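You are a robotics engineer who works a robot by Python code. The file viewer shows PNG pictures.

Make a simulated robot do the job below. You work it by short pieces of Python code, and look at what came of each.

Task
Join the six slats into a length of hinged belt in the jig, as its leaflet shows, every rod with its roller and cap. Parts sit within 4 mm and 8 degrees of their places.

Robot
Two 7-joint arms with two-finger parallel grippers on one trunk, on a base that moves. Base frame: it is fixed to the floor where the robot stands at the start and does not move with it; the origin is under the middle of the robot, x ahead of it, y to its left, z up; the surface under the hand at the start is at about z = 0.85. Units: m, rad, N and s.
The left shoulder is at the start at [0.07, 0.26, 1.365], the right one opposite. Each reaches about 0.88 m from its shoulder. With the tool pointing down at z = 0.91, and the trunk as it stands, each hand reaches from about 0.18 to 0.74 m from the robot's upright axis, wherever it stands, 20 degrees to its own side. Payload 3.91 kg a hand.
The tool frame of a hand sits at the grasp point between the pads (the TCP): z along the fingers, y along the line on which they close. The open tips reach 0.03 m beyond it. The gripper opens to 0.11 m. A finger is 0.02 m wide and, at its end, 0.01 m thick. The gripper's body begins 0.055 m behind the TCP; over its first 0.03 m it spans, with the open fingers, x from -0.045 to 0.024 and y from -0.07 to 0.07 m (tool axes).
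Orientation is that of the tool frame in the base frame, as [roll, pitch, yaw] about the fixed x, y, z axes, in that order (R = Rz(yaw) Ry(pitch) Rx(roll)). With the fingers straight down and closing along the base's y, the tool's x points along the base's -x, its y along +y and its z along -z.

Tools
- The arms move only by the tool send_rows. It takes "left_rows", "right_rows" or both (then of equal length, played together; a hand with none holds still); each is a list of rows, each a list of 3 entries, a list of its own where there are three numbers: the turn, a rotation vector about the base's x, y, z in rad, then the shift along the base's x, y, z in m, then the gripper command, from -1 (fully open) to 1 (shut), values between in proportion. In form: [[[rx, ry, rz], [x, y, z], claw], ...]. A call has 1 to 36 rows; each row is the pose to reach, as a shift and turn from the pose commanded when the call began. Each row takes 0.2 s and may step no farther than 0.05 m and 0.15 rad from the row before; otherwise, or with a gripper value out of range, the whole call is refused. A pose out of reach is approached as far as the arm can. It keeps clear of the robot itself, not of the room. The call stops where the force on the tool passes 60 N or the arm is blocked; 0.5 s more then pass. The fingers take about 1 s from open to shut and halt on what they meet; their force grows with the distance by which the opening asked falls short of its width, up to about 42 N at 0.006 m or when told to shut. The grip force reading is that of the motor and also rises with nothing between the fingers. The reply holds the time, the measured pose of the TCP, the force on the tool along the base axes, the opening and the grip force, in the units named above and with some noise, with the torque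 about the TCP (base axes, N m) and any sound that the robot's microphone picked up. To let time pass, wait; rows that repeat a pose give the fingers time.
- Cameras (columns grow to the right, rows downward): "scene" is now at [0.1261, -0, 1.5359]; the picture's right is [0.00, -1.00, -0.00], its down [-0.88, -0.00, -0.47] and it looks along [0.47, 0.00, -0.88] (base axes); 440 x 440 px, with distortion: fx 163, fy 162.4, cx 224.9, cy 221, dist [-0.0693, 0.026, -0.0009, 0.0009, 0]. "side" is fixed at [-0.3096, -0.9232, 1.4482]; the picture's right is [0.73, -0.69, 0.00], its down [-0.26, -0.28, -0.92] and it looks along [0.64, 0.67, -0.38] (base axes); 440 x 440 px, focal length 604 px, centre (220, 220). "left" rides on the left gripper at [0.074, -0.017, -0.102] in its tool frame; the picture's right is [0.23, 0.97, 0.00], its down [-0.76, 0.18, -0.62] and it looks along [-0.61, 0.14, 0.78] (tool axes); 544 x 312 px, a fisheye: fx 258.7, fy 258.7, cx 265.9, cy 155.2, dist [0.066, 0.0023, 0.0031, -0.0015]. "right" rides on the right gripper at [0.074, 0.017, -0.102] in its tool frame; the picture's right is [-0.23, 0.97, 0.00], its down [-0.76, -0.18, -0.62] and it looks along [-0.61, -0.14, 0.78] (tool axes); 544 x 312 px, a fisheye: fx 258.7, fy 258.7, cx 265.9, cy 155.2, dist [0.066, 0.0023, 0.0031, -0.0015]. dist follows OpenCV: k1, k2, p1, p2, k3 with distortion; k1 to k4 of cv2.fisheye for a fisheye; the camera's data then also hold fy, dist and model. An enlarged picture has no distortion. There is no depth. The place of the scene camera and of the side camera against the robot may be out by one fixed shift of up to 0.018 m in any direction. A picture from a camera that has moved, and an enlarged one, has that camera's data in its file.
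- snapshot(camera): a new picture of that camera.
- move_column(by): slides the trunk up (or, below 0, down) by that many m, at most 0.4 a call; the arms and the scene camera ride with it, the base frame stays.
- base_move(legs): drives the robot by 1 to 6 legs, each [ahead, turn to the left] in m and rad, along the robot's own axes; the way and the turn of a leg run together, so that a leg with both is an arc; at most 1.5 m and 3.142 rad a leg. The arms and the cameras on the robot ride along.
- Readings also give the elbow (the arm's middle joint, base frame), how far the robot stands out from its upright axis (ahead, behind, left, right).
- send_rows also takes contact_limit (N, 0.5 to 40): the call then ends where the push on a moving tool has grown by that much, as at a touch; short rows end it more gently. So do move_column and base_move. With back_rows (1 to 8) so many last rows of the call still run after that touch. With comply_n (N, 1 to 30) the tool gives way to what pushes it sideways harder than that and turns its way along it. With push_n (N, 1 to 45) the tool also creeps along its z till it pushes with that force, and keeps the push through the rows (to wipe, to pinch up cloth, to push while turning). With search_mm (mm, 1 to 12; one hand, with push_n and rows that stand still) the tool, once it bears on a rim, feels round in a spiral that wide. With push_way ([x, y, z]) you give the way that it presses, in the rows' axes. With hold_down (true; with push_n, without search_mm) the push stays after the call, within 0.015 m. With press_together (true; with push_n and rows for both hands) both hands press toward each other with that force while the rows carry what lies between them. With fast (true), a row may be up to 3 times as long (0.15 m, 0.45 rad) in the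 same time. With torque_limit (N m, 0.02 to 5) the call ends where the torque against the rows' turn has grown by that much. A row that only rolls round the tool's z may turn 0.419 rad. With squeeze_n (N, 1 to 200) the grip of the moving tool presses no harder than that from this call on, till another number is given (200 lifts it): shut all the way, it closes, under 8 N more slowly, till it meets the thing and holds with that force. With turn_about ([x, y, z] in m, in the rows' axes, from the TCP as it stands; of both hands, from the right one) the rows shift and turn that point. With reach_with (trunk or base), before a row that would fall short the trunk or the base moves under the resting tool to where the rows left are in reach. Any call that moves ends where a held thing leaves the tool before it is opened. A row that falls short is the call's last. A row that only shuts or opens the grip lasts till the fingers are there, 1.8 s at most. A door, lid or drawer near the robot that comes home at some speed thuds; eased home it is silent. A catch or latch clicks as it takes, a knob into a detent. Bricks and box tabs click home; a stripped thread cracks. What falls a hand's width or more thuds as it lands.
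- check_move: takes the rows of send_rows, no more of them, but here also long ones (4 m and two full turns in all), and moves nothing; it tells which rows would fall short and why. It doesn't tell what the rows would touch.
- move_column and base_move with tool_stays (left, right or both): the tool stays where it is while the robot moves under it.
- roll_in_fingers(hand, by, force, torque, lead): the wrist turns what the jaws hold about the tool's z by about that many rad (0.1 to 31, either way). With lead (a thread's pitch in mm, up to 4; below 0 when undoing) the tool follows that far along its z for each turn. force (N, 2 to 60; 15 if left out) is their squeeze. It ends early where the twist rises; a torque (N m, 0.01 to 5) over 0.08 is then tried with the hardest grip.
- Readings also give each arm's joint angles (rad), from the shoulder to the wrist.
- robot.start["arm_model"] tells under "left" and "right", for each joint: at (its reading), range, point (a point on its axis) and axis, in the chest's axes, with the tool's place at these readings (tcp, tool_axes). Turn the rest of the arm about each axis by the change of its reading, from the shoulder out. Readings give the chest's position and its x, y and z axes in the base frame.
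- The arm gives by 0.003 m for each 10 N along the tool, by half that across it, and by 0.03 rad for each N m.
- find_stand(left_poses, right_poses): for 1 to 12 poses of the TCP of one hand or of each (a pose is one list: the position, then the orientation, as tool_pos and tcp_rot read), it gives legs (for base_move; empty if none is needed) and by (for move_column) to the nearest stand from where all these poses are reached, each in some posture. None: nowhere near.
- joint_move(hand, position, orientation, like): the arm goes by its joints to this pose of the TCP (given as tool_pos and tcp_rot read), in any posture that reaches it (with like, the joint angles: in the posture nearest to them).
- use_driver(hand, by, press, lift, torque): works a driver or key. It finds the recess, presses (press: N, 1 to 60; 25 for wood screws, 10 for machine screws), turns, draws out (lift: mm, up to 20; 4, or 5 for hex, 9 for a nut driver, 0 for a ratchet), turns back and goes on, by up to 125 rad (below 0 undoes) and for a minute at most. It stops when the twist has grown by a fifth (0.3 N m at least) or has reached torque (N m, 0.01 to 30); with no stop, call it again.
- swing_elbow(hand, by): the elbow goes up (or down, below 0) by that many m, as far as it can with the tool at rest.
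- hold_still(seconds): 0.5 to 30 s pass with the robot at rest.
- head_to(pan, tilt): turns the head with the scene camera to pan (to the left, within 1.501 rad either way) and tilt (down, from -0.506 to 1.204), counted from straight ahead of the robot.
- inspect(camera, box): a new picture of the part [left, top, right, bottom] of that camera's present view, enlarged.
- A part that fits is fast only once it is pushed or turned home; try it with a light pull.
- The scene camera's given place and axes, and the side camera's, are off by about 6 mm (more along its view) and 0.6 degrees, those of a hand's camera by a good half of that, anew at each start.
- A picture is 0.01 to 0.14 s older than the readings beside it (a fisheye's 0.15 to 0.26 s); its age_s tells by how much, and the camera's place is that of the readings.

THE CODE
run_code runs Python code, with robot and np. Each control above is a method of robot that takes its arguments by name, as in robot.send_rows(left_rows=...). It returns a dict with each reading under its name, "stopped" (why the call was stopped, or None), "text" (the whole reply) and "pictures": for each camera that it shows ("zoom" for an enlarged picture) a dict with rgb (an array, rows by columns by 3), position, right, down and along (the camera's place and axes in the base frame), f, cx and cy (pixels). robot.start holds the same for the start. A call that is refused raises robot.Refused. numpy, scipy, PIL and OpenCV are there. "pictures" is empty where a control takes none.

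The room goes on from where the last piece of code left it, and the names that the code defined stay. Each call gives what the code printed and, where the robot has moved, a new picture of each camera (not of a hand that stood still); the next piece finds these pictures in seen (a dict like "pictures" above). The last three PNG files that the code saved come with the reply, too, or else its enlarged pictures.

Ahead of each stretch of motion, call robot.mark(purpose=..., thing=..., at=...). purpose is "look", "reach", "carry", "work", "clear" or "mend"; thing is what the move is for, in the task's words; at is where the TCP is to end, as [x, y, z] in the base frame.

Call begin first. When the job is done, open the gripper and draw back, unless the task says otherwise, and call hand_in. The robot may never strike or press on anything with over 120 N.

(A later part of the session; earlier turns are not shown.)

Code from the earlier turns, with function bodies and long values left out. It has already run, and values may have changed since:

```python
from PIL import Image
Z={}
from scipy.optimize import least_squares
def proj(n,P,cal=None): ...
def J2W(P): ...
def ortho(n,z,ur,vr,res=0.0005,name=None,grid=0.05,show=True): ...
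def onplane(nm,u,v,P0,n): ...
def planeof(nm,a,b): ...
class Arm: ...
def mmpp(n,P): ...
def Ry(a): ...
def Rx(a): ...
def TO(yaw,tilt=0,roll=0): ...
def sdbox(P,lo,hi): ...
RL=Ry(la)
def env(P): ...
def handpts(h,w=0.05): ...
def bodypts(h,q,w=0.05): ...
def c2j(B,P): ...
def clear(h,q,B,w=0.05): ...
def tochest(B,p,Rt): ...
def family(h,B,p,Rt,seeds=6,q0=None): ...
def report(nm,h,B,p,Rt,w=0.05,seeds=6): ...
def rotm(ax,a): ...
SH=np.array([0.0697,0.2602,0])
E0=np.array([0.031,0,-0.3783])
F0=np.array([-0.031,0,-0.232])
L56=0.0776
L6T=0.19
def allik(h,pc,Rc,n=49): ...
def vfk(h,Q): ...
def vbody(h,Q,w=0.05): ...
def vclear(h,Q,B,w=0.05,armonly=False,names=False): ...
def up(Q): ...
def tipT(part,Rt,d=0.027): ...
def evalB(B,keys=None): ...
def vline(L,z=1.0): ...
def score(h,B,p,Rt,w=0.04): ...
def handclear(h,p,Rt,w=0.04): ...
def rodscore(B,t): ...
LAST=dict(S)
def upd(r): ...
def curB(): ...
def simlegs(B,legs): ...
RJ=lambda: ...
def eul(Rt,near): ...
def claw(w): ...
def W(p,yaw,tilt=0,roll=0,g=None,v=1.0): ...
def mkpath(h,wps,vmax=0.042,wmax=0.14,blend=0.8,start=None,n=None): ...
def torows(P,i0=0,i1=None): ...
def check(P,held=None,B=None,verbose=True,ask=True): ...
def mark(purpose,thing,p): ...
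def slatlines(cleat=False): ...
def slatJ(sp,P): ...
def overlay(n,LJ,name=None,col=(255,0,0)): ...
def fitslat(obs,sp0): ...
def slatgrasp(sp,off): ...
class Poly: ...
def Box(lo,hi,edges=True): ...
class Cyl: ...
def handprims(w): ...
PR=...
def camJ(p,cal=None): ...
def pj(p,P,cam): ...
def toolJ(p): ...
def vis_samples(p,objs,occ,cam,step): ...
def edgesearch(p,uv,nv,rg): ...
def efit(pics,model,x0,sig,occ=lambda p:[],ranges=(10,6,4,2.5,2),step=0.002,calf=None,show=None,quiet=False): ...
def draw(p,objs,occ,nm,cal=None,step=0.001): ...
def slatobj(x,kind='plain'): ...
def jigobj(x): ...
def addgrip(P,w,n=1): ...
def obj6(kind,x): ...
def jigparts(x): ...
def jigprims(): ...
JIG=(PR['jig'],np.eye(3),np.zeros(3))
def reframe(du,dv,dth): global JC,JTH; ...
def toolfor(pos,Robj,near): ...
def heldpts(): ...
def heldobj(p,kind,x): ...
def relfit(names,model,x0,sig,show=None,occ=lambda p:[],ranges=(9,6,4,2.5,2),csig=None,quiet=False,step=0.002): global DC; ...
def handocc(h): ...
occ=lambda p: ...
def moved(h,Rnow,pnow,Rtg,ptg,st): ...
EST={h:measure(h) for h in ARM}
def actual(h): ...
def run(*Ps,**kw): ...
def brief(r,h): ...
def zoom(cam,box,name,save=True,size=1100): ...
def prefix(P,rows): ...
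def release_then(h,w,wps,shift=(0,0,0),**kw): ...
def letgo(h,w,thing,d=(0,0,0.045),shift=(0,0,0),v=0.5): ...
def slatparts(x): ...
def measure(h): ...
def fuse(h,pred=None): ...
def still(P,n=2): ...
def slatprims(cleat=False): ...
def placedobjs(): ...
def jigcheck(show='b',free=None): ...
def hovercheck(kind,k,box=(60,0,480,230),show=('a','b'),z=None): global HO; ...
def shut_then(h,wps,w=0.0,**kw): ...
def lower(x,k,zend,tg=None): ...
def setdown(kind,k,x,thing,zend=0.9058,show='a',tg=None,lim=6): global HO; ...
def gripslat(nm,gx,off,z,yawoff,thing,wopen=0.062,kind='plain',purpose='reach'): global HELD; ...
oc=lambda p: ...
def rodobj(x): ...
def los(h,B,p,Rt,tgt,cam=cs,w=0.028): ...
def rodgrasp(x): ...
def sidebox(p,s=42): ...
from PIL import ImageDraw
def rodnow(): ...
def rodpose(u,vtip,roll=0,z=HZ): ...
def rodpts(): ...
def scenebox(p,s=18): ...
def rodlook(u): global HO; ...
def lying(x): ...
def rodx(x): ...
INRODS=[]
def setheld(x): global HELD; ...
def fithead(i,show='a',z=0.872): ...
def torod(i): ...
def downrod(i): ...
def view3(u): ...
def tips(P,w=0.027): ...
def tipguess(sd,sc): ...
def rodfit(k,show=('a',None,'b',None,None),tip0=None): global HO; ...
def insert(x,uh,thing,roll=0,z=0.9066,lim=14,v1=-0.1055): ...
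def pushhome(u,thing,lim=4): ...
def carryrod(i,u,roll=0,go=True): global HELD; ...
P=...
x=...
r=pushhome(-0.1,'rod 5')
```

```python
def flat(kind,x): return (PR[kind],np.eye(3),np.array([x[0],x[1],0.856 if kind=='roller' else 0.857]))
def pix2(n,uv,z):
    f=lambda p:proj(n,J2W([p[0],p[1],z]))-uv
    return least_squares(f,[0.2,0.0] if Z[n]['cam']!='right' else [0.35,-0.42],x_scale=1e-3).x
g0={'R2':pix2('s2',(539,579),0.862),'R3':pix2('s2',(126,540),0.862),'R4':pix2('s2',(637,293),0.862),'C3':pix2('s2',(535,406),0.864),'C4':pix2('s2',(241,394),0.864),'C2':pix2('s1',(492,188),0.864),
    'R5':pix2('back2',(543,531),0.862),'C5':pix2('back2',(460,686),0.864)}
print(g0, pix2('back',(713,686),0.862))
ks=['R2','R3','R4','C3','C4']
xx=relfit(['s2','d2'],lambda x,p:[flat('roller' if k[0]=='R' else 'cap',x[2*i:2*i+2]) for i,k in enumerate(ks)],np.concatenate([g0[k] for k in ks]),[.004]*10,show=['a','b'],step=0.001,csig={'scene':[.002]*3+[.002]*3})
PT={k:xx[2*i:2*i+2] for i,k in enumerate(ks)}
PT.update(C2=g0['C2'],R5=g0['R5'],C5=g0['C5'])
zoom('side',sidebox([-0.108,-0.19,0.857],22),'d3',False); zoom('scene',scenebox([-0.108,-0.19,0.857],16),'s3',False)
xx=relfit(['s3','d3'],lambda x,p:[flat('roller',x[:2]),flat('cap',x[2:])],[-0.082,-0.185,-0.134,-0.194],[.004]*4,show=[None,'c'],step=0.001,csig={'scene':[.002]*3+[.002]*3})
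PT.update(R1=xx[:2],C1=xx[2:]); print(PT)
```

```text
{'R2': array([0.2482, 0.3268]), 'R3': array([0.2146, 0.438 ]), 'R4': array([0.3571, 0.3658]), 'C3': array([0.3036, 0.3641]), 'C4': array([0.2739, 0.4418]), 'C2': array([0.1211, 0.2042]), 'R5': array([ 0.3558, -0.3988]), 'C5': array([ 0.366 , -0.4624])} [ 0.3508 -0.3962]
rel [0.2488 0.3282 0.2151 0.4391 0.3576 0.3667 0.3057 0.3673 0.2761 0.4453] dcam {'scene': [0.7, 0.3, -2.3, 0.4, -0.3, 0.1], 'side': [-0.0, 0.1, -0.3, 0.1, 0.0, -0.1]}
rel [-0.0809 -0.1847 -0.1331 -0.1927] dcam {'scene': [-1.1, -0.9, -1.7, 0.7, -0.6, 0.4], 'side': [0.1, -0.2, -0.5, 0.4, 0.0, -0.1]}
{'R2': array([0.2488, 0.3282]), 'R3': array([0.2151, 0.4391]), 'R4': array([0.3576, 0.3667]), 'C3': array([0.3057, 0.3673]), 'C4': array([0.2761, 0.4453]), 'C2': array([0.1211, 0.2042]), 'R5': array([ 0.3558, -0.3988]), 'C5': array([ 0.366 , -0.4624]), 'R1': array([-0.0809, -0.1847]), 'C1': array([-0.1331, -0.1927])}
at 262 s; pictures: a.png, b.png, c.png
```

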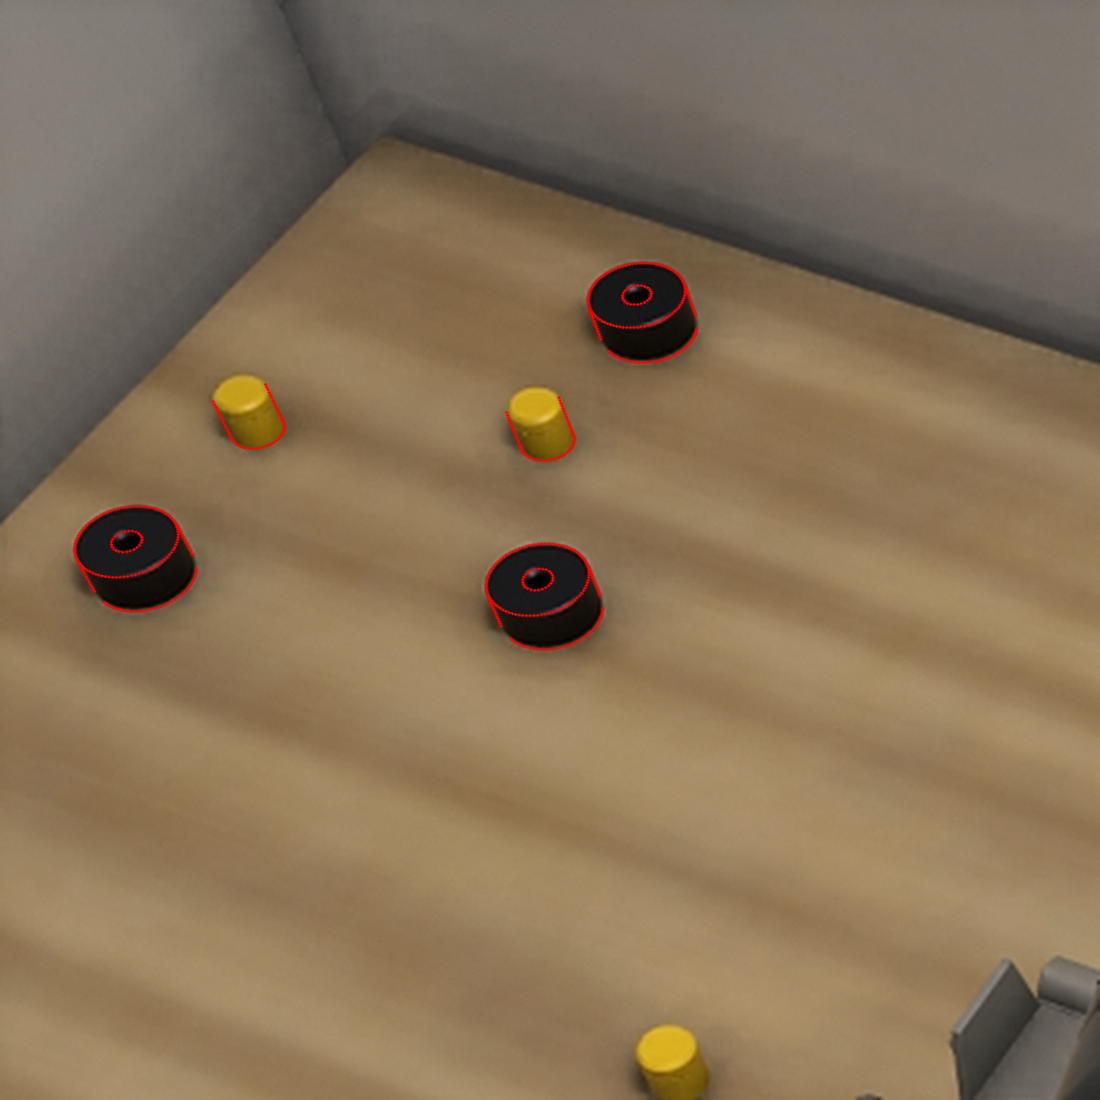

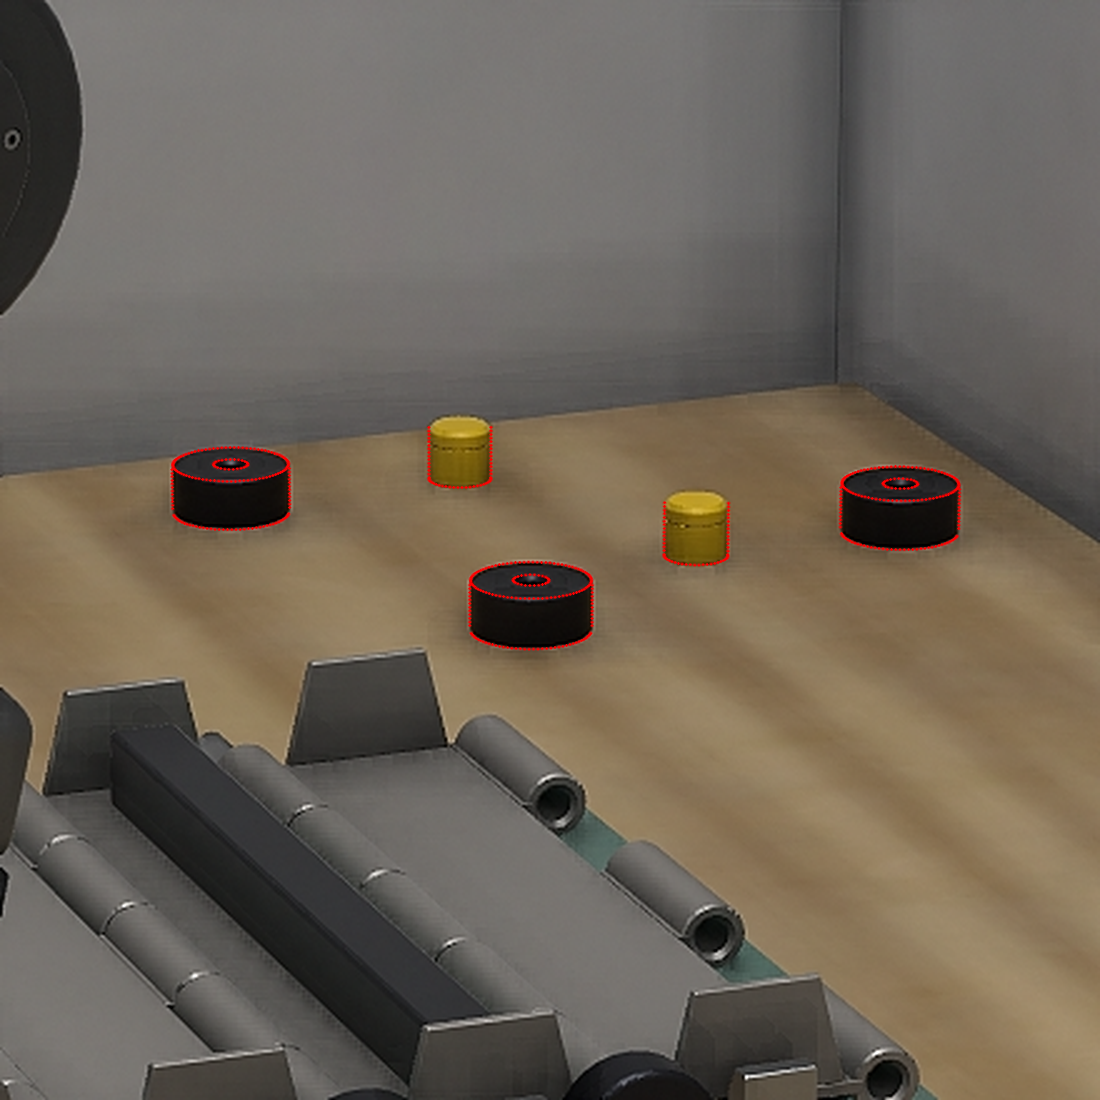

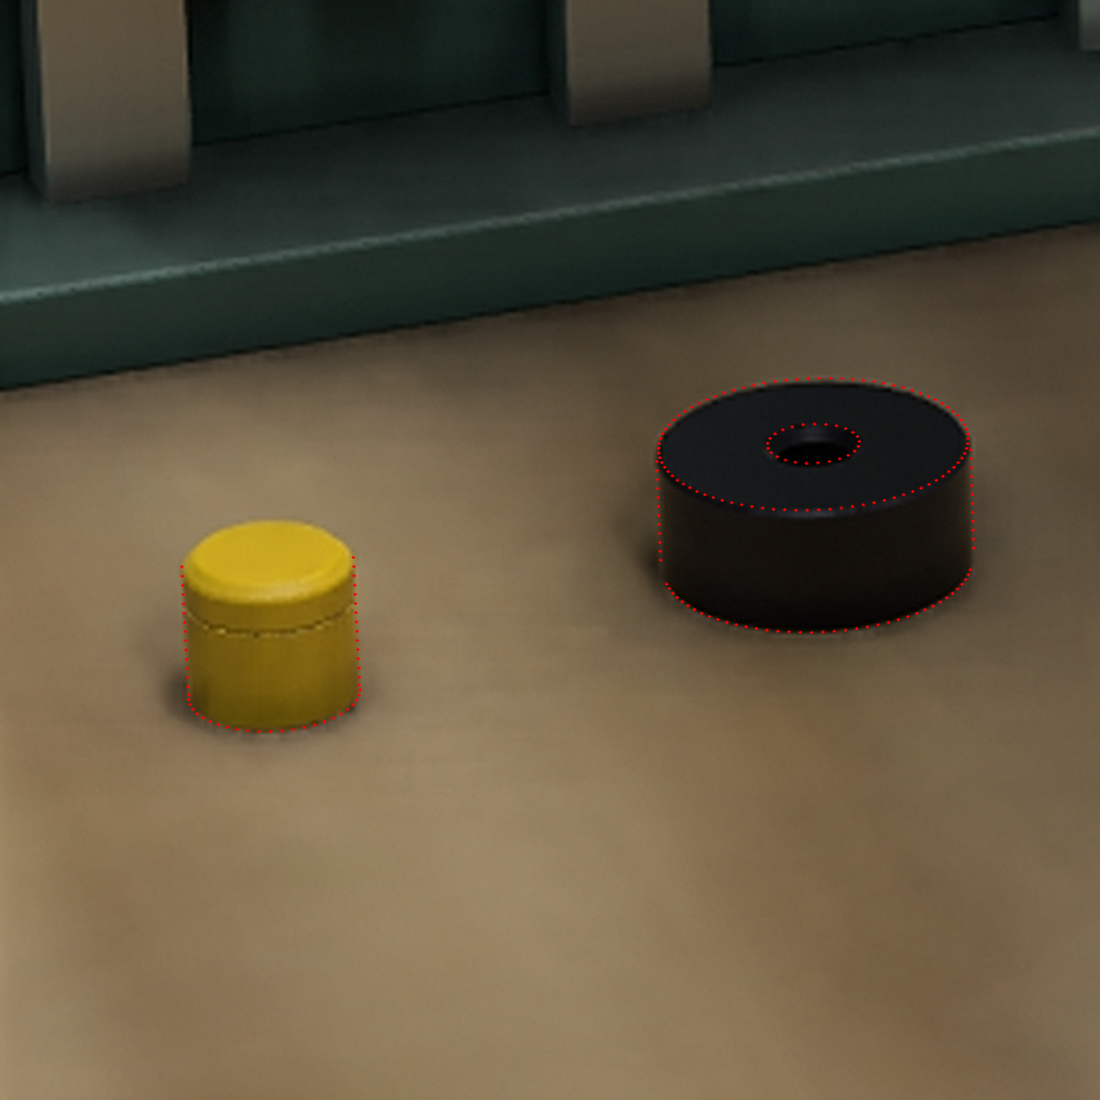

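```python
print(L6T,L56,SH,E0,F0)
def fine(h,w):
    sg=1 if h=='left' else -1
    L=[Box((-0.0245,-0.06,-0.075),(0.0245,0.06,-0.055),False),Box((-0.026,-0.06,-0.112),(0.026,0.06,-0.075),False),Box((-0.045,-0.018,-0.112),(-0.024,0.018,-0.072),False),Cyl((0,0,-0.13),2,0.037,0.018)]
    for s in(1,-1): L+=[Box((-0.0105,s*(w/2+0.0053)-0.0053,-0.056),(0.0105,s*(w/2+0.0053)+0.0053,0.03),False),Box((-0.011,s*(w/2+0.008)-0.008,-0.056),(0.011,s*(w/2+0.008)+0.008,0.002),False)]
    return L
t,Rt=EST['right']; zoom('side',sidebox(t+[0.02,0,0.14],80),'d1',False); draw(Z['d1'],[(fine('right',0.007),Rt,t)],[],'a')
def circles(n,pts,rad,out,src=None):
    im=Image.open(src+'.png').convert('RGB') if src else Image.fromarray(Z[n]['rgb']).resize((1100,1100),Image.LANCZOS); d=ImageDraw.Draw(im); o=camJ(Z[n])[0]
    for p,r_ in zip(pts,rad):
        c=proj(n,J2W(p)); R_=r_*Z[n]['f']*Z[n]['s']/((p-o)@camJ(Z[n])[1][:,2]); d.ellipse([c[0]-R_,c[1]-R_,c[0]+R_,c[1]+R_],outline=(0,255,0))
    im.save(out+'.png')
P_,r_=vbody('right',np.array([LAST['right_joint angles']]),0.007); circles('d1',c2j(curB(),P_[0])[-21:],r_[-21:],'a','a')
zoom('scene',scenebox(t+[0.02,0,0.2],45),'s1',False); draw(Z['s1'],[(fine('right',0.007),Rt,t)],[],'b'); circles('s1',c2j(curB(),P_[0])[-21:],r_[-21:],'b','b')
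zoom('side',[320,220,440,380],'d2',True)
```

```text
0.19 0.0776 [0.0697 0.2602 0.    ] [ 0.031   0.     -0.3783] [-0.031  0.    -0.232]
at 262 s; pictures: a.png, b.png, d2.png
```

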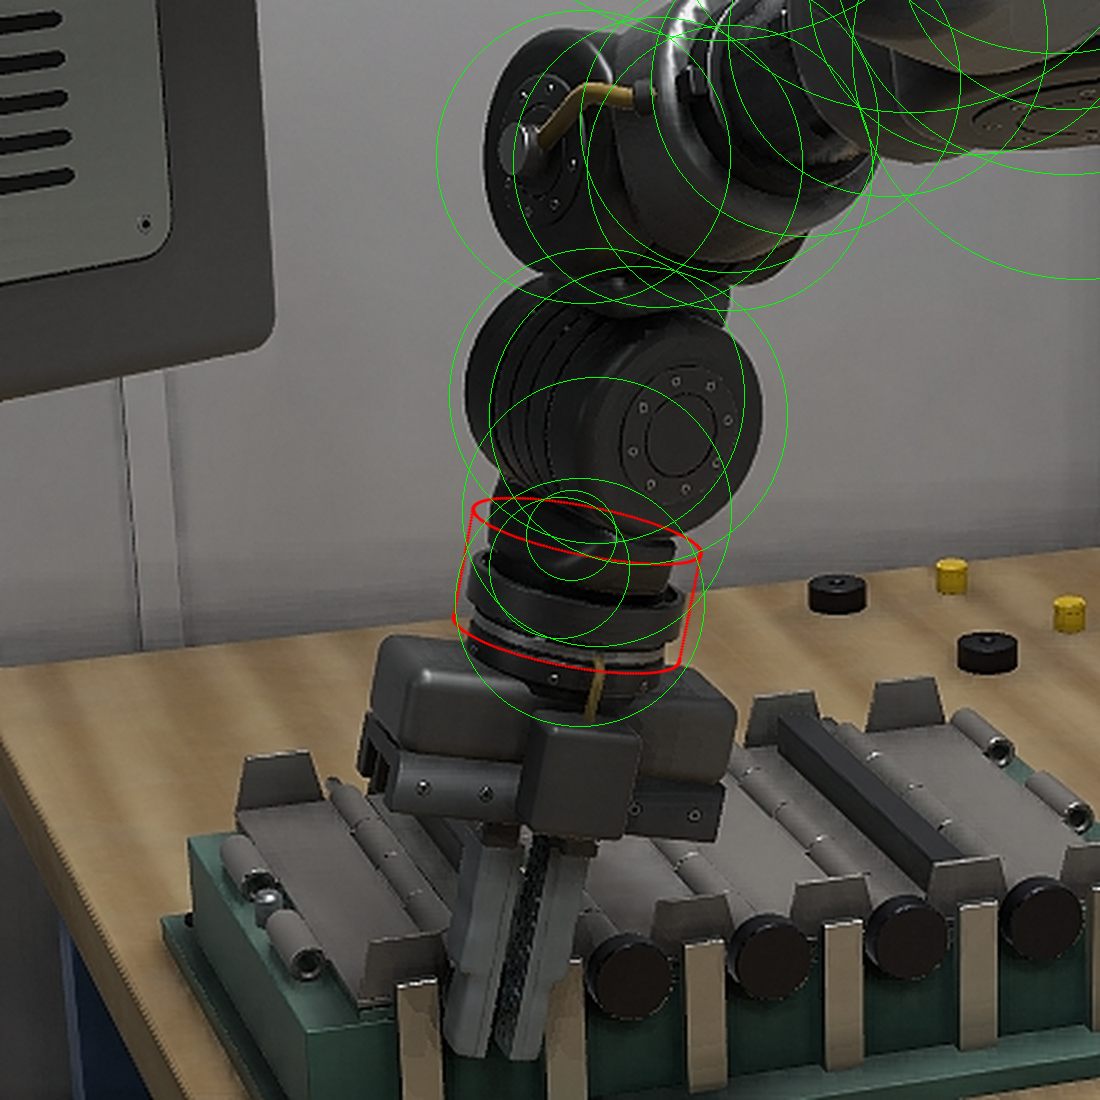

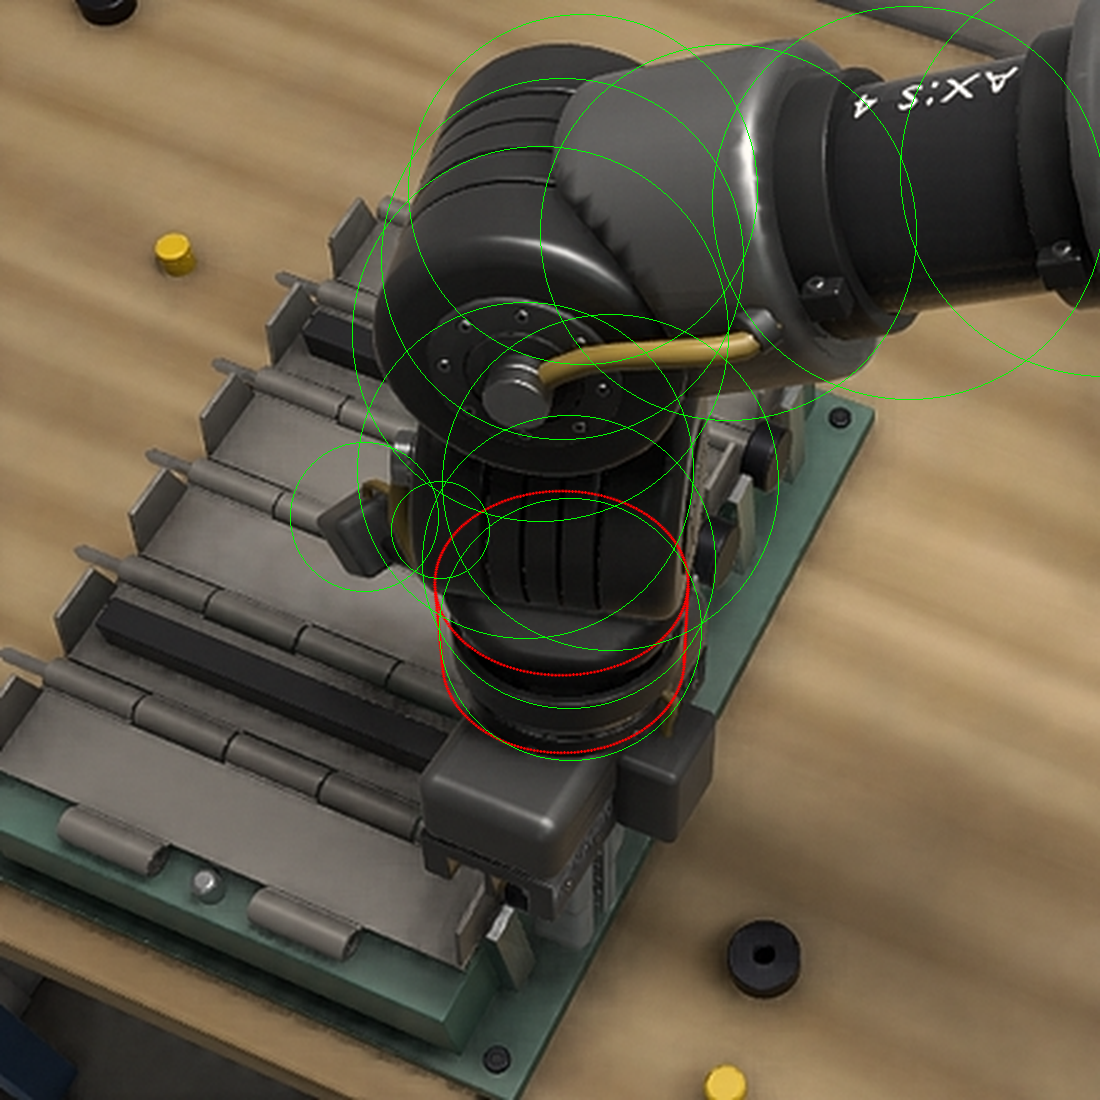

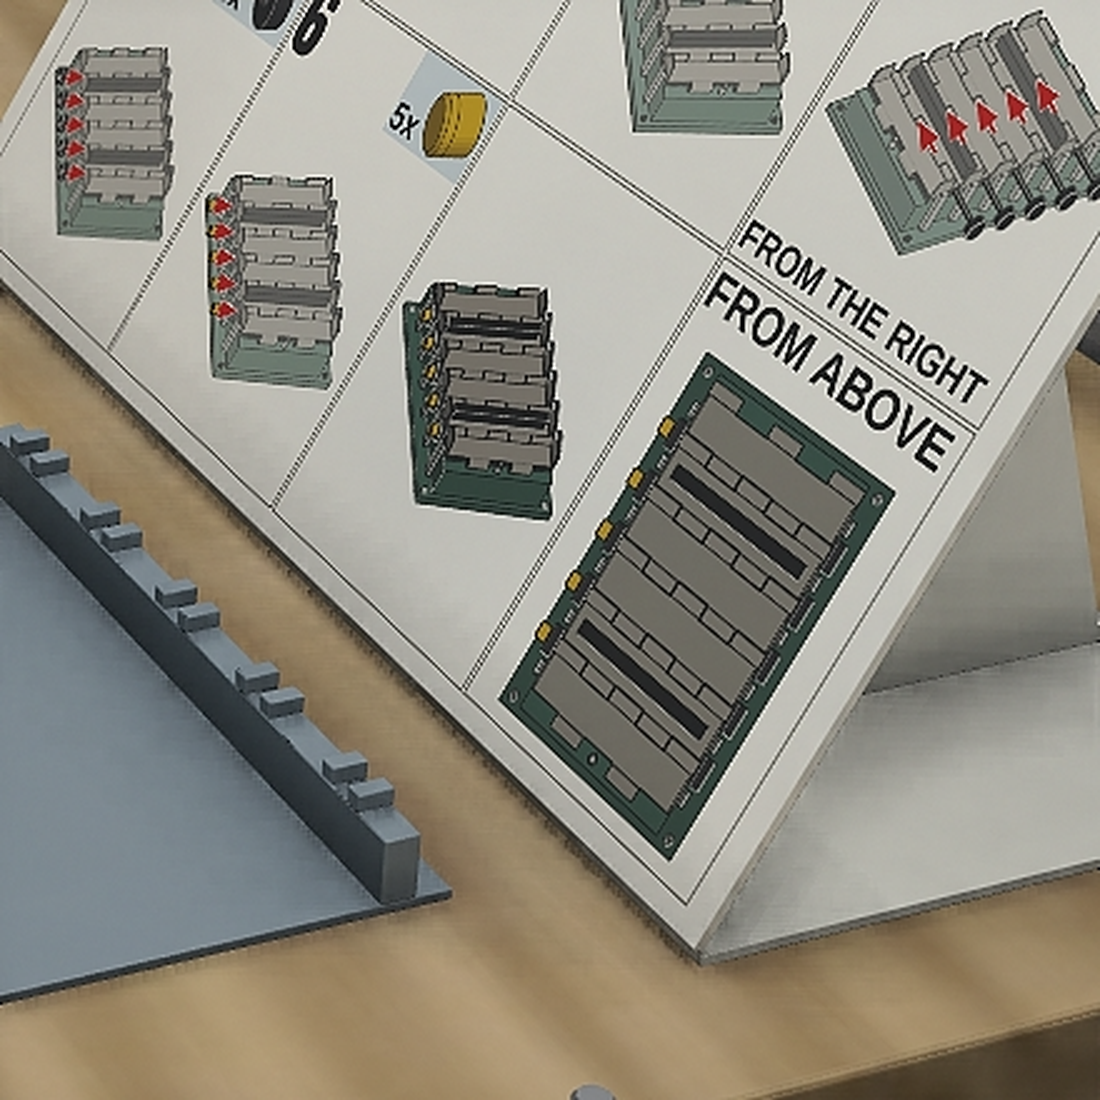

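```python
def rayJ(n,uv):
    p=Z[n]; o,Rc=camJ(p); d=Rc@np.array([(uv[0]/p['s']-p['cx'])/p['f'],(uv[1]/p['s']-p['cy'])/p['f'],1]); return o,d
def hit(n,uv,ax,val):
    o,d=rayJ(n,uv); return o+d*(val-o[ax])/d[ax]
for n,c,rb,up_,ed in(('back',(780,201),(452,530),[(650,802),(855,1095)],[(1095,425),(652,802)]),('back2',(531,37),(252,368),[(445,740)],[(1095,88),(441,724)])):
    print(n,'plate corner',hit(n,c,2,0.853),'rib base',hit(n,rb,2,0.853)); v0=hit(n,rb,2,0.853)[1]
    print('   rib edge',[np.round(hit(n,q,1,v0),4) for q in up_],'table edge',[np.round(hit(n,q,2,0.85),4) for q in ed])
print('side rib base',hit('d2',(1097,638),2,0.853)); v0=hit('d2',(1097,638),2,0.853)[1]; print(hit('d2',(1064,370),1,v0))
def fine(h,w,edges=True):
    L=[Box((-0.0245,-0.06,-0.075),(0.0245,0.06,-0.055),edges),Box((-0.026,-0.06,-0.108),(0.026,0.06,-0.075),edges),Box((-0.045,-0.017,-0.108),(-0.024,0.017,-0.068),edges)]
    for s in(1,-1): L+=[Box((-0.0105,s*(w/2+0.0053)-0.0053,-0.056),(0.0105,s*(w/2+0.0053)+0.0053,0.03),edges),Box((-0.011,s*(w/2+0.008)-0.008,-0.056),(0.011,s*(w/2+0.008)+0.008,0.002),edges)]
    return L
zoom('side',sidebox(t+[0.01,0,0.04],45),'d1',False); draw(Z['d1'],[(fine('right',0.007),Rt,t)],[],'a')
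```

```text
back plate corner [ 0.2969 -0.259   0.853 ] rib base [ 0.2874 -0.3409  0.853 ]
   rib edge [array([ 0.2725, -0.3409,  0.9051]), array([ 0.2597, -0.3409,  0.9467])] table edge [array([ 0.392 , -0.3386,  0.85  ]), array([ 0.3916, -0.4773,  0.85  ])]
back2 plate corner [ 0.3005 -0.2602  0.853 ] rib base [ 0.2911 -0.3427  0.853 ]
   rib edge [array([ 0.2723, -0.3427,  0.9169])] table edge [array([ 0.3979, -0.2963,  0.85  ]), array([ 0.3971, -0.5204,  0.85  ])]
side rib base [ 0.2911 -0.6016  0.853 ]
[ 0.267  -0.6016  0.9379]
at 262 s; pictures: a.png
```

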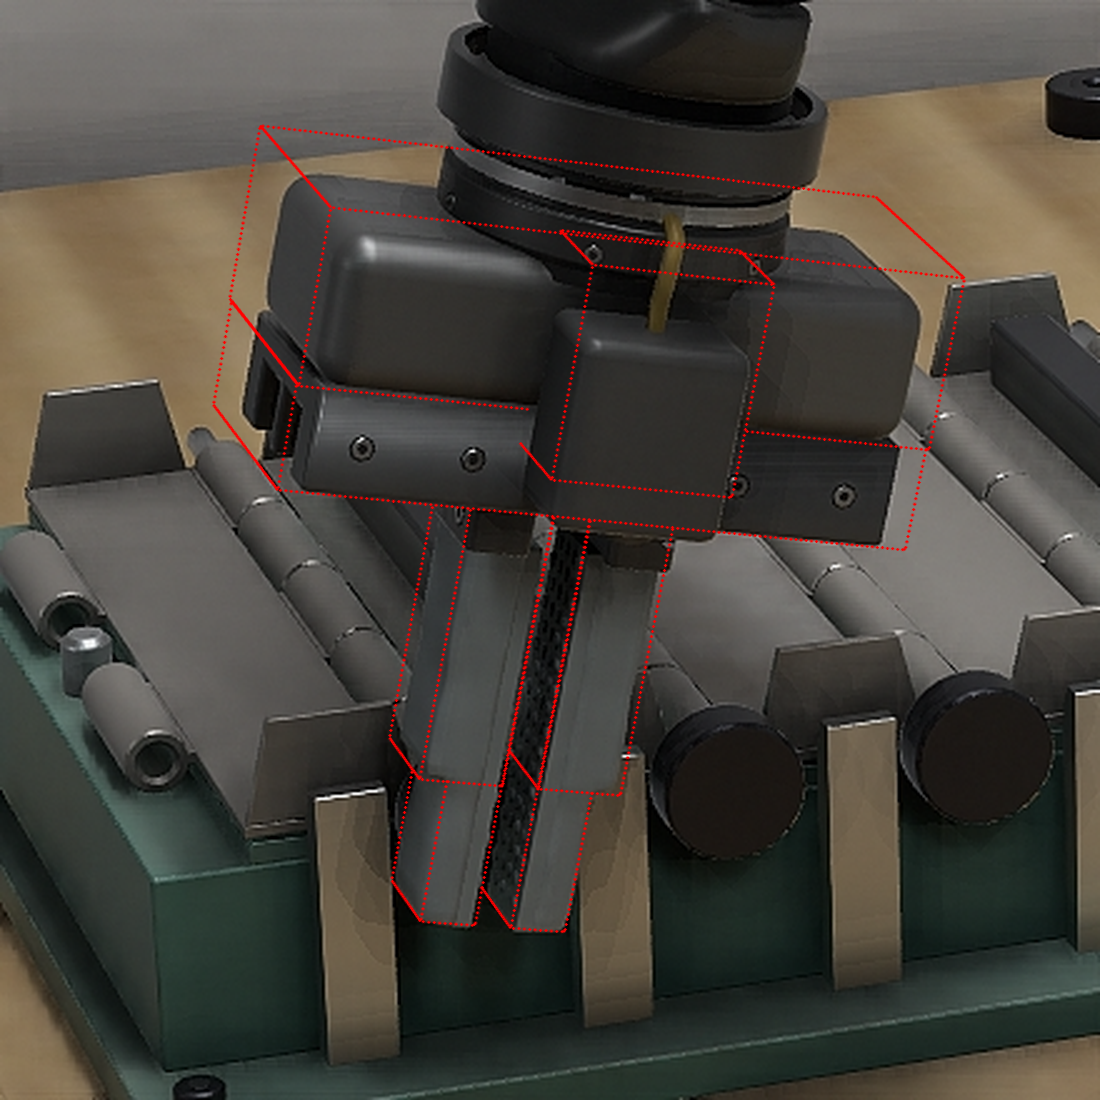

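```python
def boxpts(a,b,st=0.009):
    g=[np.linspace(a[i],b[i],max(2,int(np.ceil((b[i]-a[i])/st))+1)) for i in range(3)]; G=np.stack(np.meshgrid(*g,indexing='ij'),-1).reshape(-1,3)
    return G[((np.abs(G-a)<1e-9)|(np.abs(G-b)<1e-9)).sum(1)>=2]
from functools import lru_cache
@lru_cache(None)
def hp2(h,w):
    sg=1 if h=='left' else -1
    L=[boxpts(np.array([-0.0245,-0.056,-0.101]),np.array([0.0255,0.056,-0.055])),boxpts(np.array([-0.046,-0.018,-0.099]),np.array([-0.024,0.018,-0.056]))]
    for s in(1,-1):
        y=sorted([s*w/2,s*(w/2+0.0106)]); L.append(boxpts(np.array([-0.0103,y[0],-0.0]),np.array([0.0103,y[1],0.03])))
        y=sorted([s*w/2,s*(w/2+0.015)]); L.append(boxpts(np.array([-0.011,y[0],-0.055]),np.array([0.011,y[1],0.002])))
    Pp=np.vstack(L); S=np.array([(0,0,-0.122,0.037),(0,0,-0.15,0.040),(0,0,-0.19,0.047),(0.083,-0.019*sg,-0.113,0.021),(0.05,-0.01*sg,-0.13,0.014)])
    return np.vstack([np.c_[Pp,np.zeros(len(Pp))],S])
def env2(P):
    Q=(P-[0.1085,0,0.853])@RL; tri_=np.maximum(np.maximum(-Q[:,0],(P[:,0]-0.291)*0.96+(P[:,2]-0.853)*0.279),0.85-P[:,2])
    rib=lambda v:np.where(tri_>0,np.hypot(tri_,np.maximum(np.abs(P[:,1]-v)-0.004,0)),np.abs(P[:,1]-v)-0.004)
    return {'wallL':0.511-P[:,1],'wallB':0.407-P[:,0],'leaf':sdbox(Q,[0,-0.686,0],[0.006,-0.262,0.303]),'rib':np.minimum(rib(-0.349),rib(-0.6))}
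def hclear(h,p,Rt,w,extra=None):
    H=hp2(h,w); X=p+H[:,:3]@Rt.T; e=env2(X); m={k:(v-H[:,3]).min() for k,v in e.items()}
    b=H[:,2]<-0.05; m['table']=(X[b,2]-H[b,3]).min()-0.853
    for k,(c,r_,ht) in (extra or {}).items():
        d=np.c_[np.hypot(X[:,0]-c[0],X[:,1]-c[1])-r_,X[:,2]-0.85-ht]; m[k]=(np.where((d>0).any(1),np.linalg.norm(np.maximum(d,0),axis=1),d.max(1))-H[:,3]).min()
    k=min(m,key=m.get); return m[k],k
def pickpose(c,yaw,tilt,gap=0.002,roll=0):
    Rt=TO(yaw,tilt,roll); xl=-0.0103*np.clip(tilt/45,-1,1); corner=np.array([-0.0103*np.sign(tilt),0,0.03])
    p=np.array([c[0],c[1],0])-Rt@np.array([xl,0,0.03]); p[2]=0.85+gap-(Rt@corner)[2]; return p,Rt
PT['R5']=np.array([0.354,-0.404]); PT['C5']=np.array([0.365,-0.469])
for k,w in(('R5',0.034),('C5',0.022)):
    for h in('left',):
        out=[]
        for yaw in range(-180,180,10):
            best=max((hclear(h,*pickpose(PT[k],yaw,t),w)+(t,) for t in range(-30,66,5)))
            out.append((yaw,best[2],round(best[0]*1e3,1),best[1]))
        print(k,h,[tuple(map(str,o)) for o in out if o[2]>0])
```

```text
R5 left [('-160', '20', '0.9', 'leaf'), ('-150', '20', '5.5', 'leaf'), ('-140', '20', '11.7', 'leaf'), ('-130', '25', '13.0', 'leaf'), ('-120', '40', '17.6', 'leaf'), ('-110', '50', '14.8', 'wallB'), ('-100', '60', '7.5', 'wallB'), ('-80', '-30', '0.5', 'wallB'), ('-70', '-30', '5.6', 'wallB'), ('-60', '-30', '9.2', 'rib'), ('-50', '-25', '7.7', 'rib'), ('-30', '0', '3.8', 'wallB'), ('-20', '-10', '12.2', 'rib'), ('-10', '-10', '17.7', 'wallB'), ('0', '-10', '20.4', 'wallB'), ('10', '-10', '17.7', 'wallB'), ('20', '-10', '16.2', 'wallB'), ('30', '-15', '16.2', 'leaf'), ('40', '-15', '13.2', 'wallB'), ('50', '-25', '13.0', 'leaf'), ('60', '-30', '12.2', 'wallB'), ('70', '-30', '5.6', 'wallB'), ('80', '-30',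 '0.5', 'wallB'), ('100', '60', '7.5', 'wallB'), ('110', '35', '7.3', 'rib'), ('120', '30', '10.1', 'rib'), ('130', '30', '7.7', 'rib'), ('140', '25', '3.6', 'leaf')]
C5 left [('-150', '25', '5.5', 'leaf'), ('-140', '25', '11.8', 'wallB'), ('-130', '35', '12.8', 'wallB'), ('-120', '40', '7.5', 'wallB'), ('-110', '60', '8.4', 'wallB'), ('-50', '-25', '4.6', 'wallB'), ('-40', '-25', '12.5', 'wallB'), ('-30', '-20', '15.1', 'leaf'), ('-20', '-15', '11.9', 'wallB'), ('-10', '-15', '13.8', 'wallB'), ('0', '-15', '16.5', 'wallB'), ('10', '-15', '13.8', 'wallB'), ('20', '-15', '11.9', 'wallB'), ('30', '-20', '15.1', 'leaf'), ('40', '-25', '10.9', 'rib'), ('50', '-30', '5.1', 'rib'), ('60', '-30', '1.2', 'wallB'), ('110', '60', '8.4', 'wallB'), ('120', '40', '7.5', 'wallB'), ('130', '35', '7.6', 'rib'), ('140', '30', '3.9', 'wallB')]
at 262 s; pictures: none, as the robot has not moved
```

```python
def armclear(h,B,p,Rt):
    Q=up(allik(h,*tochest(B,p,Rt)))
    if len(Q)==0: return 0,-1,-1,''
    P_,r_=vbody(h,Q,0.03); P_,r_=P_[:,-17:],r_[-17:]; X=c2j(B,P_.reshape(-1,3)); e=env2(X); e['table']=X[:,2]-0.865; e['jig']=sdbox(X,[-0.162,-0.125,0.85],[0.162,0.13,0.93]); ks=list(e)
    M=np.array([(e[k].reshape(len(Q),-1)-r_).min(1) for k in ks]+[(sdbox(P_[:,-12:],[-0.1,-0.135,-0.2],[0.16,0.135,0.2])-r_[-12:]).min(1)+0.01]); ks.append('chest')
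    c=M.min(0); return len(Q),c.min(),c.max(),ks[M[:,c.argmin()].argmin()]
def offpose(k,yaw,t,dl):
    p,Rt=pickpose(PT[k],yaw,t); y=Rt[:,1]*np.sign(-Rt[0,1]); return p+dl*y,Rt
res={}
for k,w in(('R5',0.034),('C5',0.022)):
    C=[]
    for yaw in range(80,136,5):
        for t in range(28,62,4):
            for dl in(0,0.005,0.01,0.015,0.02,0.025):
                c=hclear('left',*offpose(k,yaw,t,dl),round(w+2*dl,3))
                if c[0]>0.008: C.append((c[0],yaw,t,dl,c[1]))
    for B in[(-0.34,-0.30,-15,1.40),(-0.30,-0.30,-15,1.40),(-0.30,-0.30,-25,1.40),(-0.30,-0.35,-15,1.40),(-0.30,-0.22,-25,1.40),(-0.30,-0.30,-15,1.34)]:
        o=[]
        for c,yaw,t,dl,kk in C:
            a=armclear('left',B,*offpose(k,yaw,t,dl))
            if a[0]>=6: o.append((round(min(c,a[1])*1e3,1),yaw,t,dl,kk,a[0],round(a[1]*1e3),a[3]))
        o.sort(reverse=True); print(k,B,[' '.join(map(str,q)) for q in o[:3]],'| dl0',[' '.join(map(str,q)) for q in o if q[3]<=0.005][:1])
```

```text
R5 (-0.34, -0.3, -15, 1.4) ['-27.2 90 36 0.015 rib 6 -27 leaf', '-30.3 95 36 0.01 rib 9 -30 leaf', '-33.5 95 32 0.01 wallB 7 -34 leaf'] | dl0 ['-39.1 105 32 0.005 wallB 11 -39 leaf']
R5 (-0.3, -0.3, -15, 1.4) ['9.5 90 56 0.015 rib 20 10 wallB', '9.1 90 52 0.015 rib 22 9 wallB', '9.0 90 60 0.015 rib 18 10 wallB'] | dl0 ['-32.7 105 32 0.005 wallB 15 -33 leaf']
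R5 (-0.3, -0.3, -25, 1.4) ['9.1 90 56 0.015 rib 25 9 wallB', '9.1 90 52 0.015 rib 25 9 wallB', '9.1 90 44 0.015 rib 23 9 wallB'] | dl0 ['-25.3 105 32 0.005 wallB 17 -25 leaf']
R5 (-0.3, -0.35, -15, 1.4) ['9.2 90 56 0.015 rib 23 9 wallB', '9.1 90 52 0.015 rib 24 9 wallB', '9.0 90 60 0.015 rib 22 9 wallB'] | dl0 ['-31.7 105 32 0.005 wallB 17 -32 leaf']
R5 (-0.3, -0.22, -25, 1.4) ['9.3 90 56 0.015 rib 22 9 wallB', '9.1 90 52 0.015 rib 24 9 wallB', '9.1 90 44 0.015 rib 22 9 wallB'] | dl0 ['-28.2 105 32 0.005 wallB 13 -28 leaf']
R5 (-0.3, -0.3, -15, 1.34) ['9.1 90 56 0.015 rib 26 9 wallB', '9.1 90 52 0.015 rib 25 9 wallB', '9.0 90 60 0.015 rib 26 9 wallB'] | dl0 ['-29.9 105 32 0.005 wallB 17 -30 leaf']
C5 (-0.34, -0.3, -15, 1.4) [] | dl0 []
C5 (-0.3, -0.3, -15, 1.4) ['-11.2 100 60 0.025 rib 19 -11 leaf', '-11.7 100 56 0.02 rib 19 -12 leaf', '-11.9 105 60 0.01 table 19 -12 leaf'] | dl0 ['-16.0 110 60 0 wallB 18 -16 leaf']
C5 (-0.3, -0.3, -25, 1.4) ['8.1 90 56 0.025 rib 23 8 wallB', '8.1 90 52 0.025 wallB 23 8 leaf', '6.9 95 56 0.02 rib 23 7 leaf'] | dl0 ['-8.2 110 60 0 wallB 19 -8 leaf']
C5 (-0.3, -0.35, -15, 1.4) ['-3.0 100 60 0.015 rib 21 -3 leaf', '-6.5 100 60 0.02 rib 21 -7 leaf', '-7.1 100 56 0.015 wallB 21 -7 leaf'] | dl0 ['-15.1 110 60 0 wallB 21 -15 leaf']
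C5 (-0.3, -0.22, -25, 1.4) ['3.6 95 56 0.02 rib 18 4 leaf', '0.8 100 60 0.015 rib 19 1 leaf', '-1.7 90 56 0.025 rib 13 -2 leaf'] | dl0 ['-10.5 110 60 0 wallB 18 -11 leaf']
C5 (-0.3, -0.3, -15, 1.34) ['8.2 90 56 0.025 rib 24 8 wallB', '5.9 95 56 0.02 rib 24 6 leaf', '5.7 90 52 0.025 wallB 23 6 leaf'] | dl0 ['-7.2 110 60 0 wallB 21 -7 leaf']
at 262 s; pictures: none, as the robot has not moved
```

```python
for k,w in(('R5',0.034),('C5',0.022)):
  for h in('left','right'):
    C=[]
    for yaw in list(range(-150,-100,10))+list(range(-70,80,10))+list(range(100,150,10)):
        for t in (range(-32,0,3) if abs(yaw)<90 else range(16,50,4)):
            p,Rt=pickpose(PT[k],yaw,t); c=hclear(h,p,Rt,w)
            if c[0]>0.007: C.append((c[0],yaw,t,c[1]))
    for B in ([(-0.30,-0.30,-15,1.43),(-0.30,-0.30,-25,1.43),(-0.29,-0.45,-25,1.43),(-0.29,-0.55,-25,1.43)] if h=='left' else [(-0.30,-0.30,-15,1.43),(-0.34,-0.30,-15,1.43),(-0.30,-0.30,0,1.43),(-0.34,-0.33,23,1.43),(-0.419,-0.359,23,1.43)]):
        o=[]
        for c,yaw,t,kk in C:
            a=armclear(h,B,*pickpose(PT[k],yaw,t))
            if a[0]>=6: o.append((round(min(c,a[1])*1e3,1),yaw,t,kk,a[0],round(a[1]*1e3),a[3]))
        o.sort(reverse=True); print(k,h,B,[' '.join(map(str,q)) for q in o[:4]])
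```

```text
R5 left (-0.3, -0.3, -15, 1.43) ['-46.1 120 28 wallB 13 -46 leaf', '-46.1 -60 -26 wallB 18 -46 leaf', '-46.3 -60 -29 rib 16 -46 leaf', '-46.6 -50 -29 leaf 16 -47 leaf']
R5 left (-0.3, -0.3, -25, 1.43) ['-32.2 -60 -23 wallB 15 -32 leaf', '-34.7 10 -2 wallB 8 -35 leaf', '-34.9 0 -2 wallB 11 -35 leaf', '-34.9 -10 -2 wallB 12 -35 leaf']
R5 left (-0.29, -0.45, -25, 1.43) ['-24.3 -60 -23 wallB 16 -24 leaf', '-27.2 50 -20 wallB 8 -27 leaf', '-27.2 -130 20 wallB 8 -27 leaf', '-28.0 50 -17 wallB 9 -28 leaf']
R5 left (-0.29, -0.55, -25, 1.43) ['-7.8 10 -8 wallB 11 -8 leaf', '-8.2 20 -5 wallB 9 -8 wallB', '-8.2 10 -5 wallB 12 -8 leaf', '-11.6 0 -5 wallB 14 -12 leaf']
R5 right (-0.3, -0.3, -15, 1.43) []
R5 right (-0.34, -0.3, -15, 1.43) []
R5 right (-0.3, -0.3, 0, 1.43) ['-34.6 30 -5 wallB 9 -35 leaf', '-35.6 20 -5 wallB 10 -36 leaf', '-36.6 10 -5 wallB 11 -37 leaf', '-36.6 0 -5 rib 9 -37 leaf']
R5 right (-0.34, -0.33, 23, 1.43) ['-31.4 50 -20 wallB 13 -31 leaf', '-36.4 0 -2 wallB 16 -36 leaf', '-36.5 10 -2 wallB 16 -36 leaf', '-38.1 40 -17 wallB 13 -38 leaf']
R5 right (-0.419, -0.359, 23, 1.43) ['-39.5 50 -20 wallB 6 -40 leaf', '-42.5 50 -23 wallB 10 -43 leaf', '-43.8 -130 28 leaf 14 -44 leaf', '-44.5 40 -17 wallB 6 -45 leaf']
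C5 left (-0.3, -0.3, -15, 1.43) ['-46.1 120 40 wallB 12 -46 leaf', '-47.9 -40 -26 leaf 8 -48 leaf', '-47.9 -40 -29 leaf 14 -48 leaf']
C5 left (-0.3, -0.3, -25, 1.43) ['-36.4 0 -11 wallB 7 -36 leaf', '-41.3 120 40 wallB 10 -41 leaf', '-41.6 -10 -11 wallB 13 -42 leaf', '-42.3 10 -14 wallB 7 -42 leaf']
C5 left (-0.29, -0.45, -25, 1.43) ['-32.3 30 -20 leaf 9 -32 leaf', '-33.2 40 -20 wallB 9 -33 leaf', '-34.0 30 -17 wallB 10 -34 leaf', '-34.7 20 -14 wallB 10 -35 leaf']
C5 left (-0.29, -0.55, -25, 1.43) ['-32.8 0 -11 wallB 13 -33 leaf', '-33.3 20 -14 wallB 8 -33 leaf', '-33.3 -140 24 wallB 8 -33 leaf', '-33.9 40 -23 wallB 8 -34 leaf']
C5 right (-0.3, -0.3, -15, 1.43) []
C5 right (-0.34, -0.3, -15, 1.43) []
C5 right (-0.3, -0.3, 0, 1.43) ['-46.5 -20 -14 wallB 27 -46 leaf', '-46.6 50 -29 wallB 15 -47 rib', '-46.6 40 -26 leaf 14 -47 leaf', '-47.0 -30 -14 wallB 21 -47 leaf']
C5 right (-0.34, -0.33, 23, 1.43) ['-29.6 30 -20 leaf 11 -30 leaf', '-31.1 40 -20 wallB 13 -31 leaf', '-33.0 30 -23 leaf 11 -33 leaf', '-35.5 30 -17 wallB 12 -36 leaf']
C5 right (-0.419, -0.359, 23, 1.43) ['-39.9 40 -23 wallB 13 -40 leaf', '-41.6 40 -20 wallB 11 -42 leaf', '-42.1 30 -17 wallB 9 -42 leaf', '-43.9 10 -14 wallB 6 -44 leaf']
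at 262 s; pictures: none, as the robot has not moved
```

```python
for k,w in(('C5',0.022),):
  for h in('left','right'):
    C=[]
    for yaw in list(range(-150,-100,10))+list(range(-70,80,10))+list(range(100,150,10)):
        for t in (range(-32,0,3) if abs(yaw)<90 else range(16,50,4)):
            p,Rt=pickpose(PT[k],yaw,t); c=hclear(h,p,Rt,w)
            if c[0]>0.005: C.append((c[0],yaw,t,c[1]))
    for B in ([(-0.30,-0.30,-25,1.43),(-0.29,-0.45,-25,1.43),(-0.29,-0.6,-25,1.43)] if h=='left' else [(-0.28,-0.30,0,1.43),(-0.28,-0.33,23,1.43),(-0.34,-0.33,23,1.43)]):
        o=[]
        for c,yaw,t,kk in C:
            a=armclear(h,B,*pickpose(PT[k],yaw,t))
            if a[0]>=4: o.append((round(min(c,a[2])*1e3,1),yaw,t,kk,a[0],round(a[1]*1e3),round(a[2]*1e3),a[3]))
        o.sort(reverse=True); print(k,h,B,[' '.join(map(str,q)) for q in o[:4]])
print(LAST['stands out'],LAST['trunk travel left (down, up)'])
```

```text
C5 left (-0.3, -0.3, -25, 1.43) ['-1.6 -30 -17 wallB 25 -48 -2 leaf', '-4.9 -20 -17 wallB 26 -48 -5 leaf', '-7.8 -10 -17 leaf 23 -48 -8 leaf', '-13.7 -30 -14 wallB 20 -47 -14 leaf']
C5 left (-0.29, -0.45, -25, 1.43) ['11.5 -10 -14 wallB 15 -45 12 leaf', '11.0 0 -14 wallB 13 -41 11 leaf', '10.5 -20 -14 wallB 17 -47 11 leaf', '9.3 10 -14 wallB 10 -36 9 leaf']
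C5 left (-0.29, -0.6, -25, 1.43) ['12.3 10 -14 wallB 11 -43 13 leaf', '11.4 30 -17 wallB 7 -35 11 leaf', '11.2 0 -14 wallB 14 -46 11 leaf', '10.3 -20 -14 wallB 14 -37 10 leaf']
C5 right (-0.28, -0.3, 0, 1.43) ['9.4 0 -11 wallB 31 -48 9 leaf', '8.1 10 -11 wallB 29 -48 10 leaf', '7.3 -10 -11 wallB 30 -48 7 leaf', '6.6 0 -8 wallB 30 -41 11 leaf']
C5 right (-0.28, -0.33, 23, 1.43) ['12.3 -10 -14 wallB 11 -43 13 leaf', '11.4 0 -14 wallB 14 -46 11 leaf', '10.8 -30 -17 wallB 8 -35 11 leaf', '9.6 -20 -14 wallB 10 -36 10 leaf']
C5 right (-0.34, -0.33, 23, 1.43) ['10.8 0 -11 wallB 13 -47 13 leaf', '9.9 -20 -14 wallB 13 -45 10 leaf', '8.5 -30 -14 wallB 12 -46 11 leaf', '8.1 10 -11 wallB 13 -46 14 leaf']
[0.495, 0.284, 0.699, 0.328] [-0.911, 0.029]
at 262 s; pictures: none, as the robot has not moved
```

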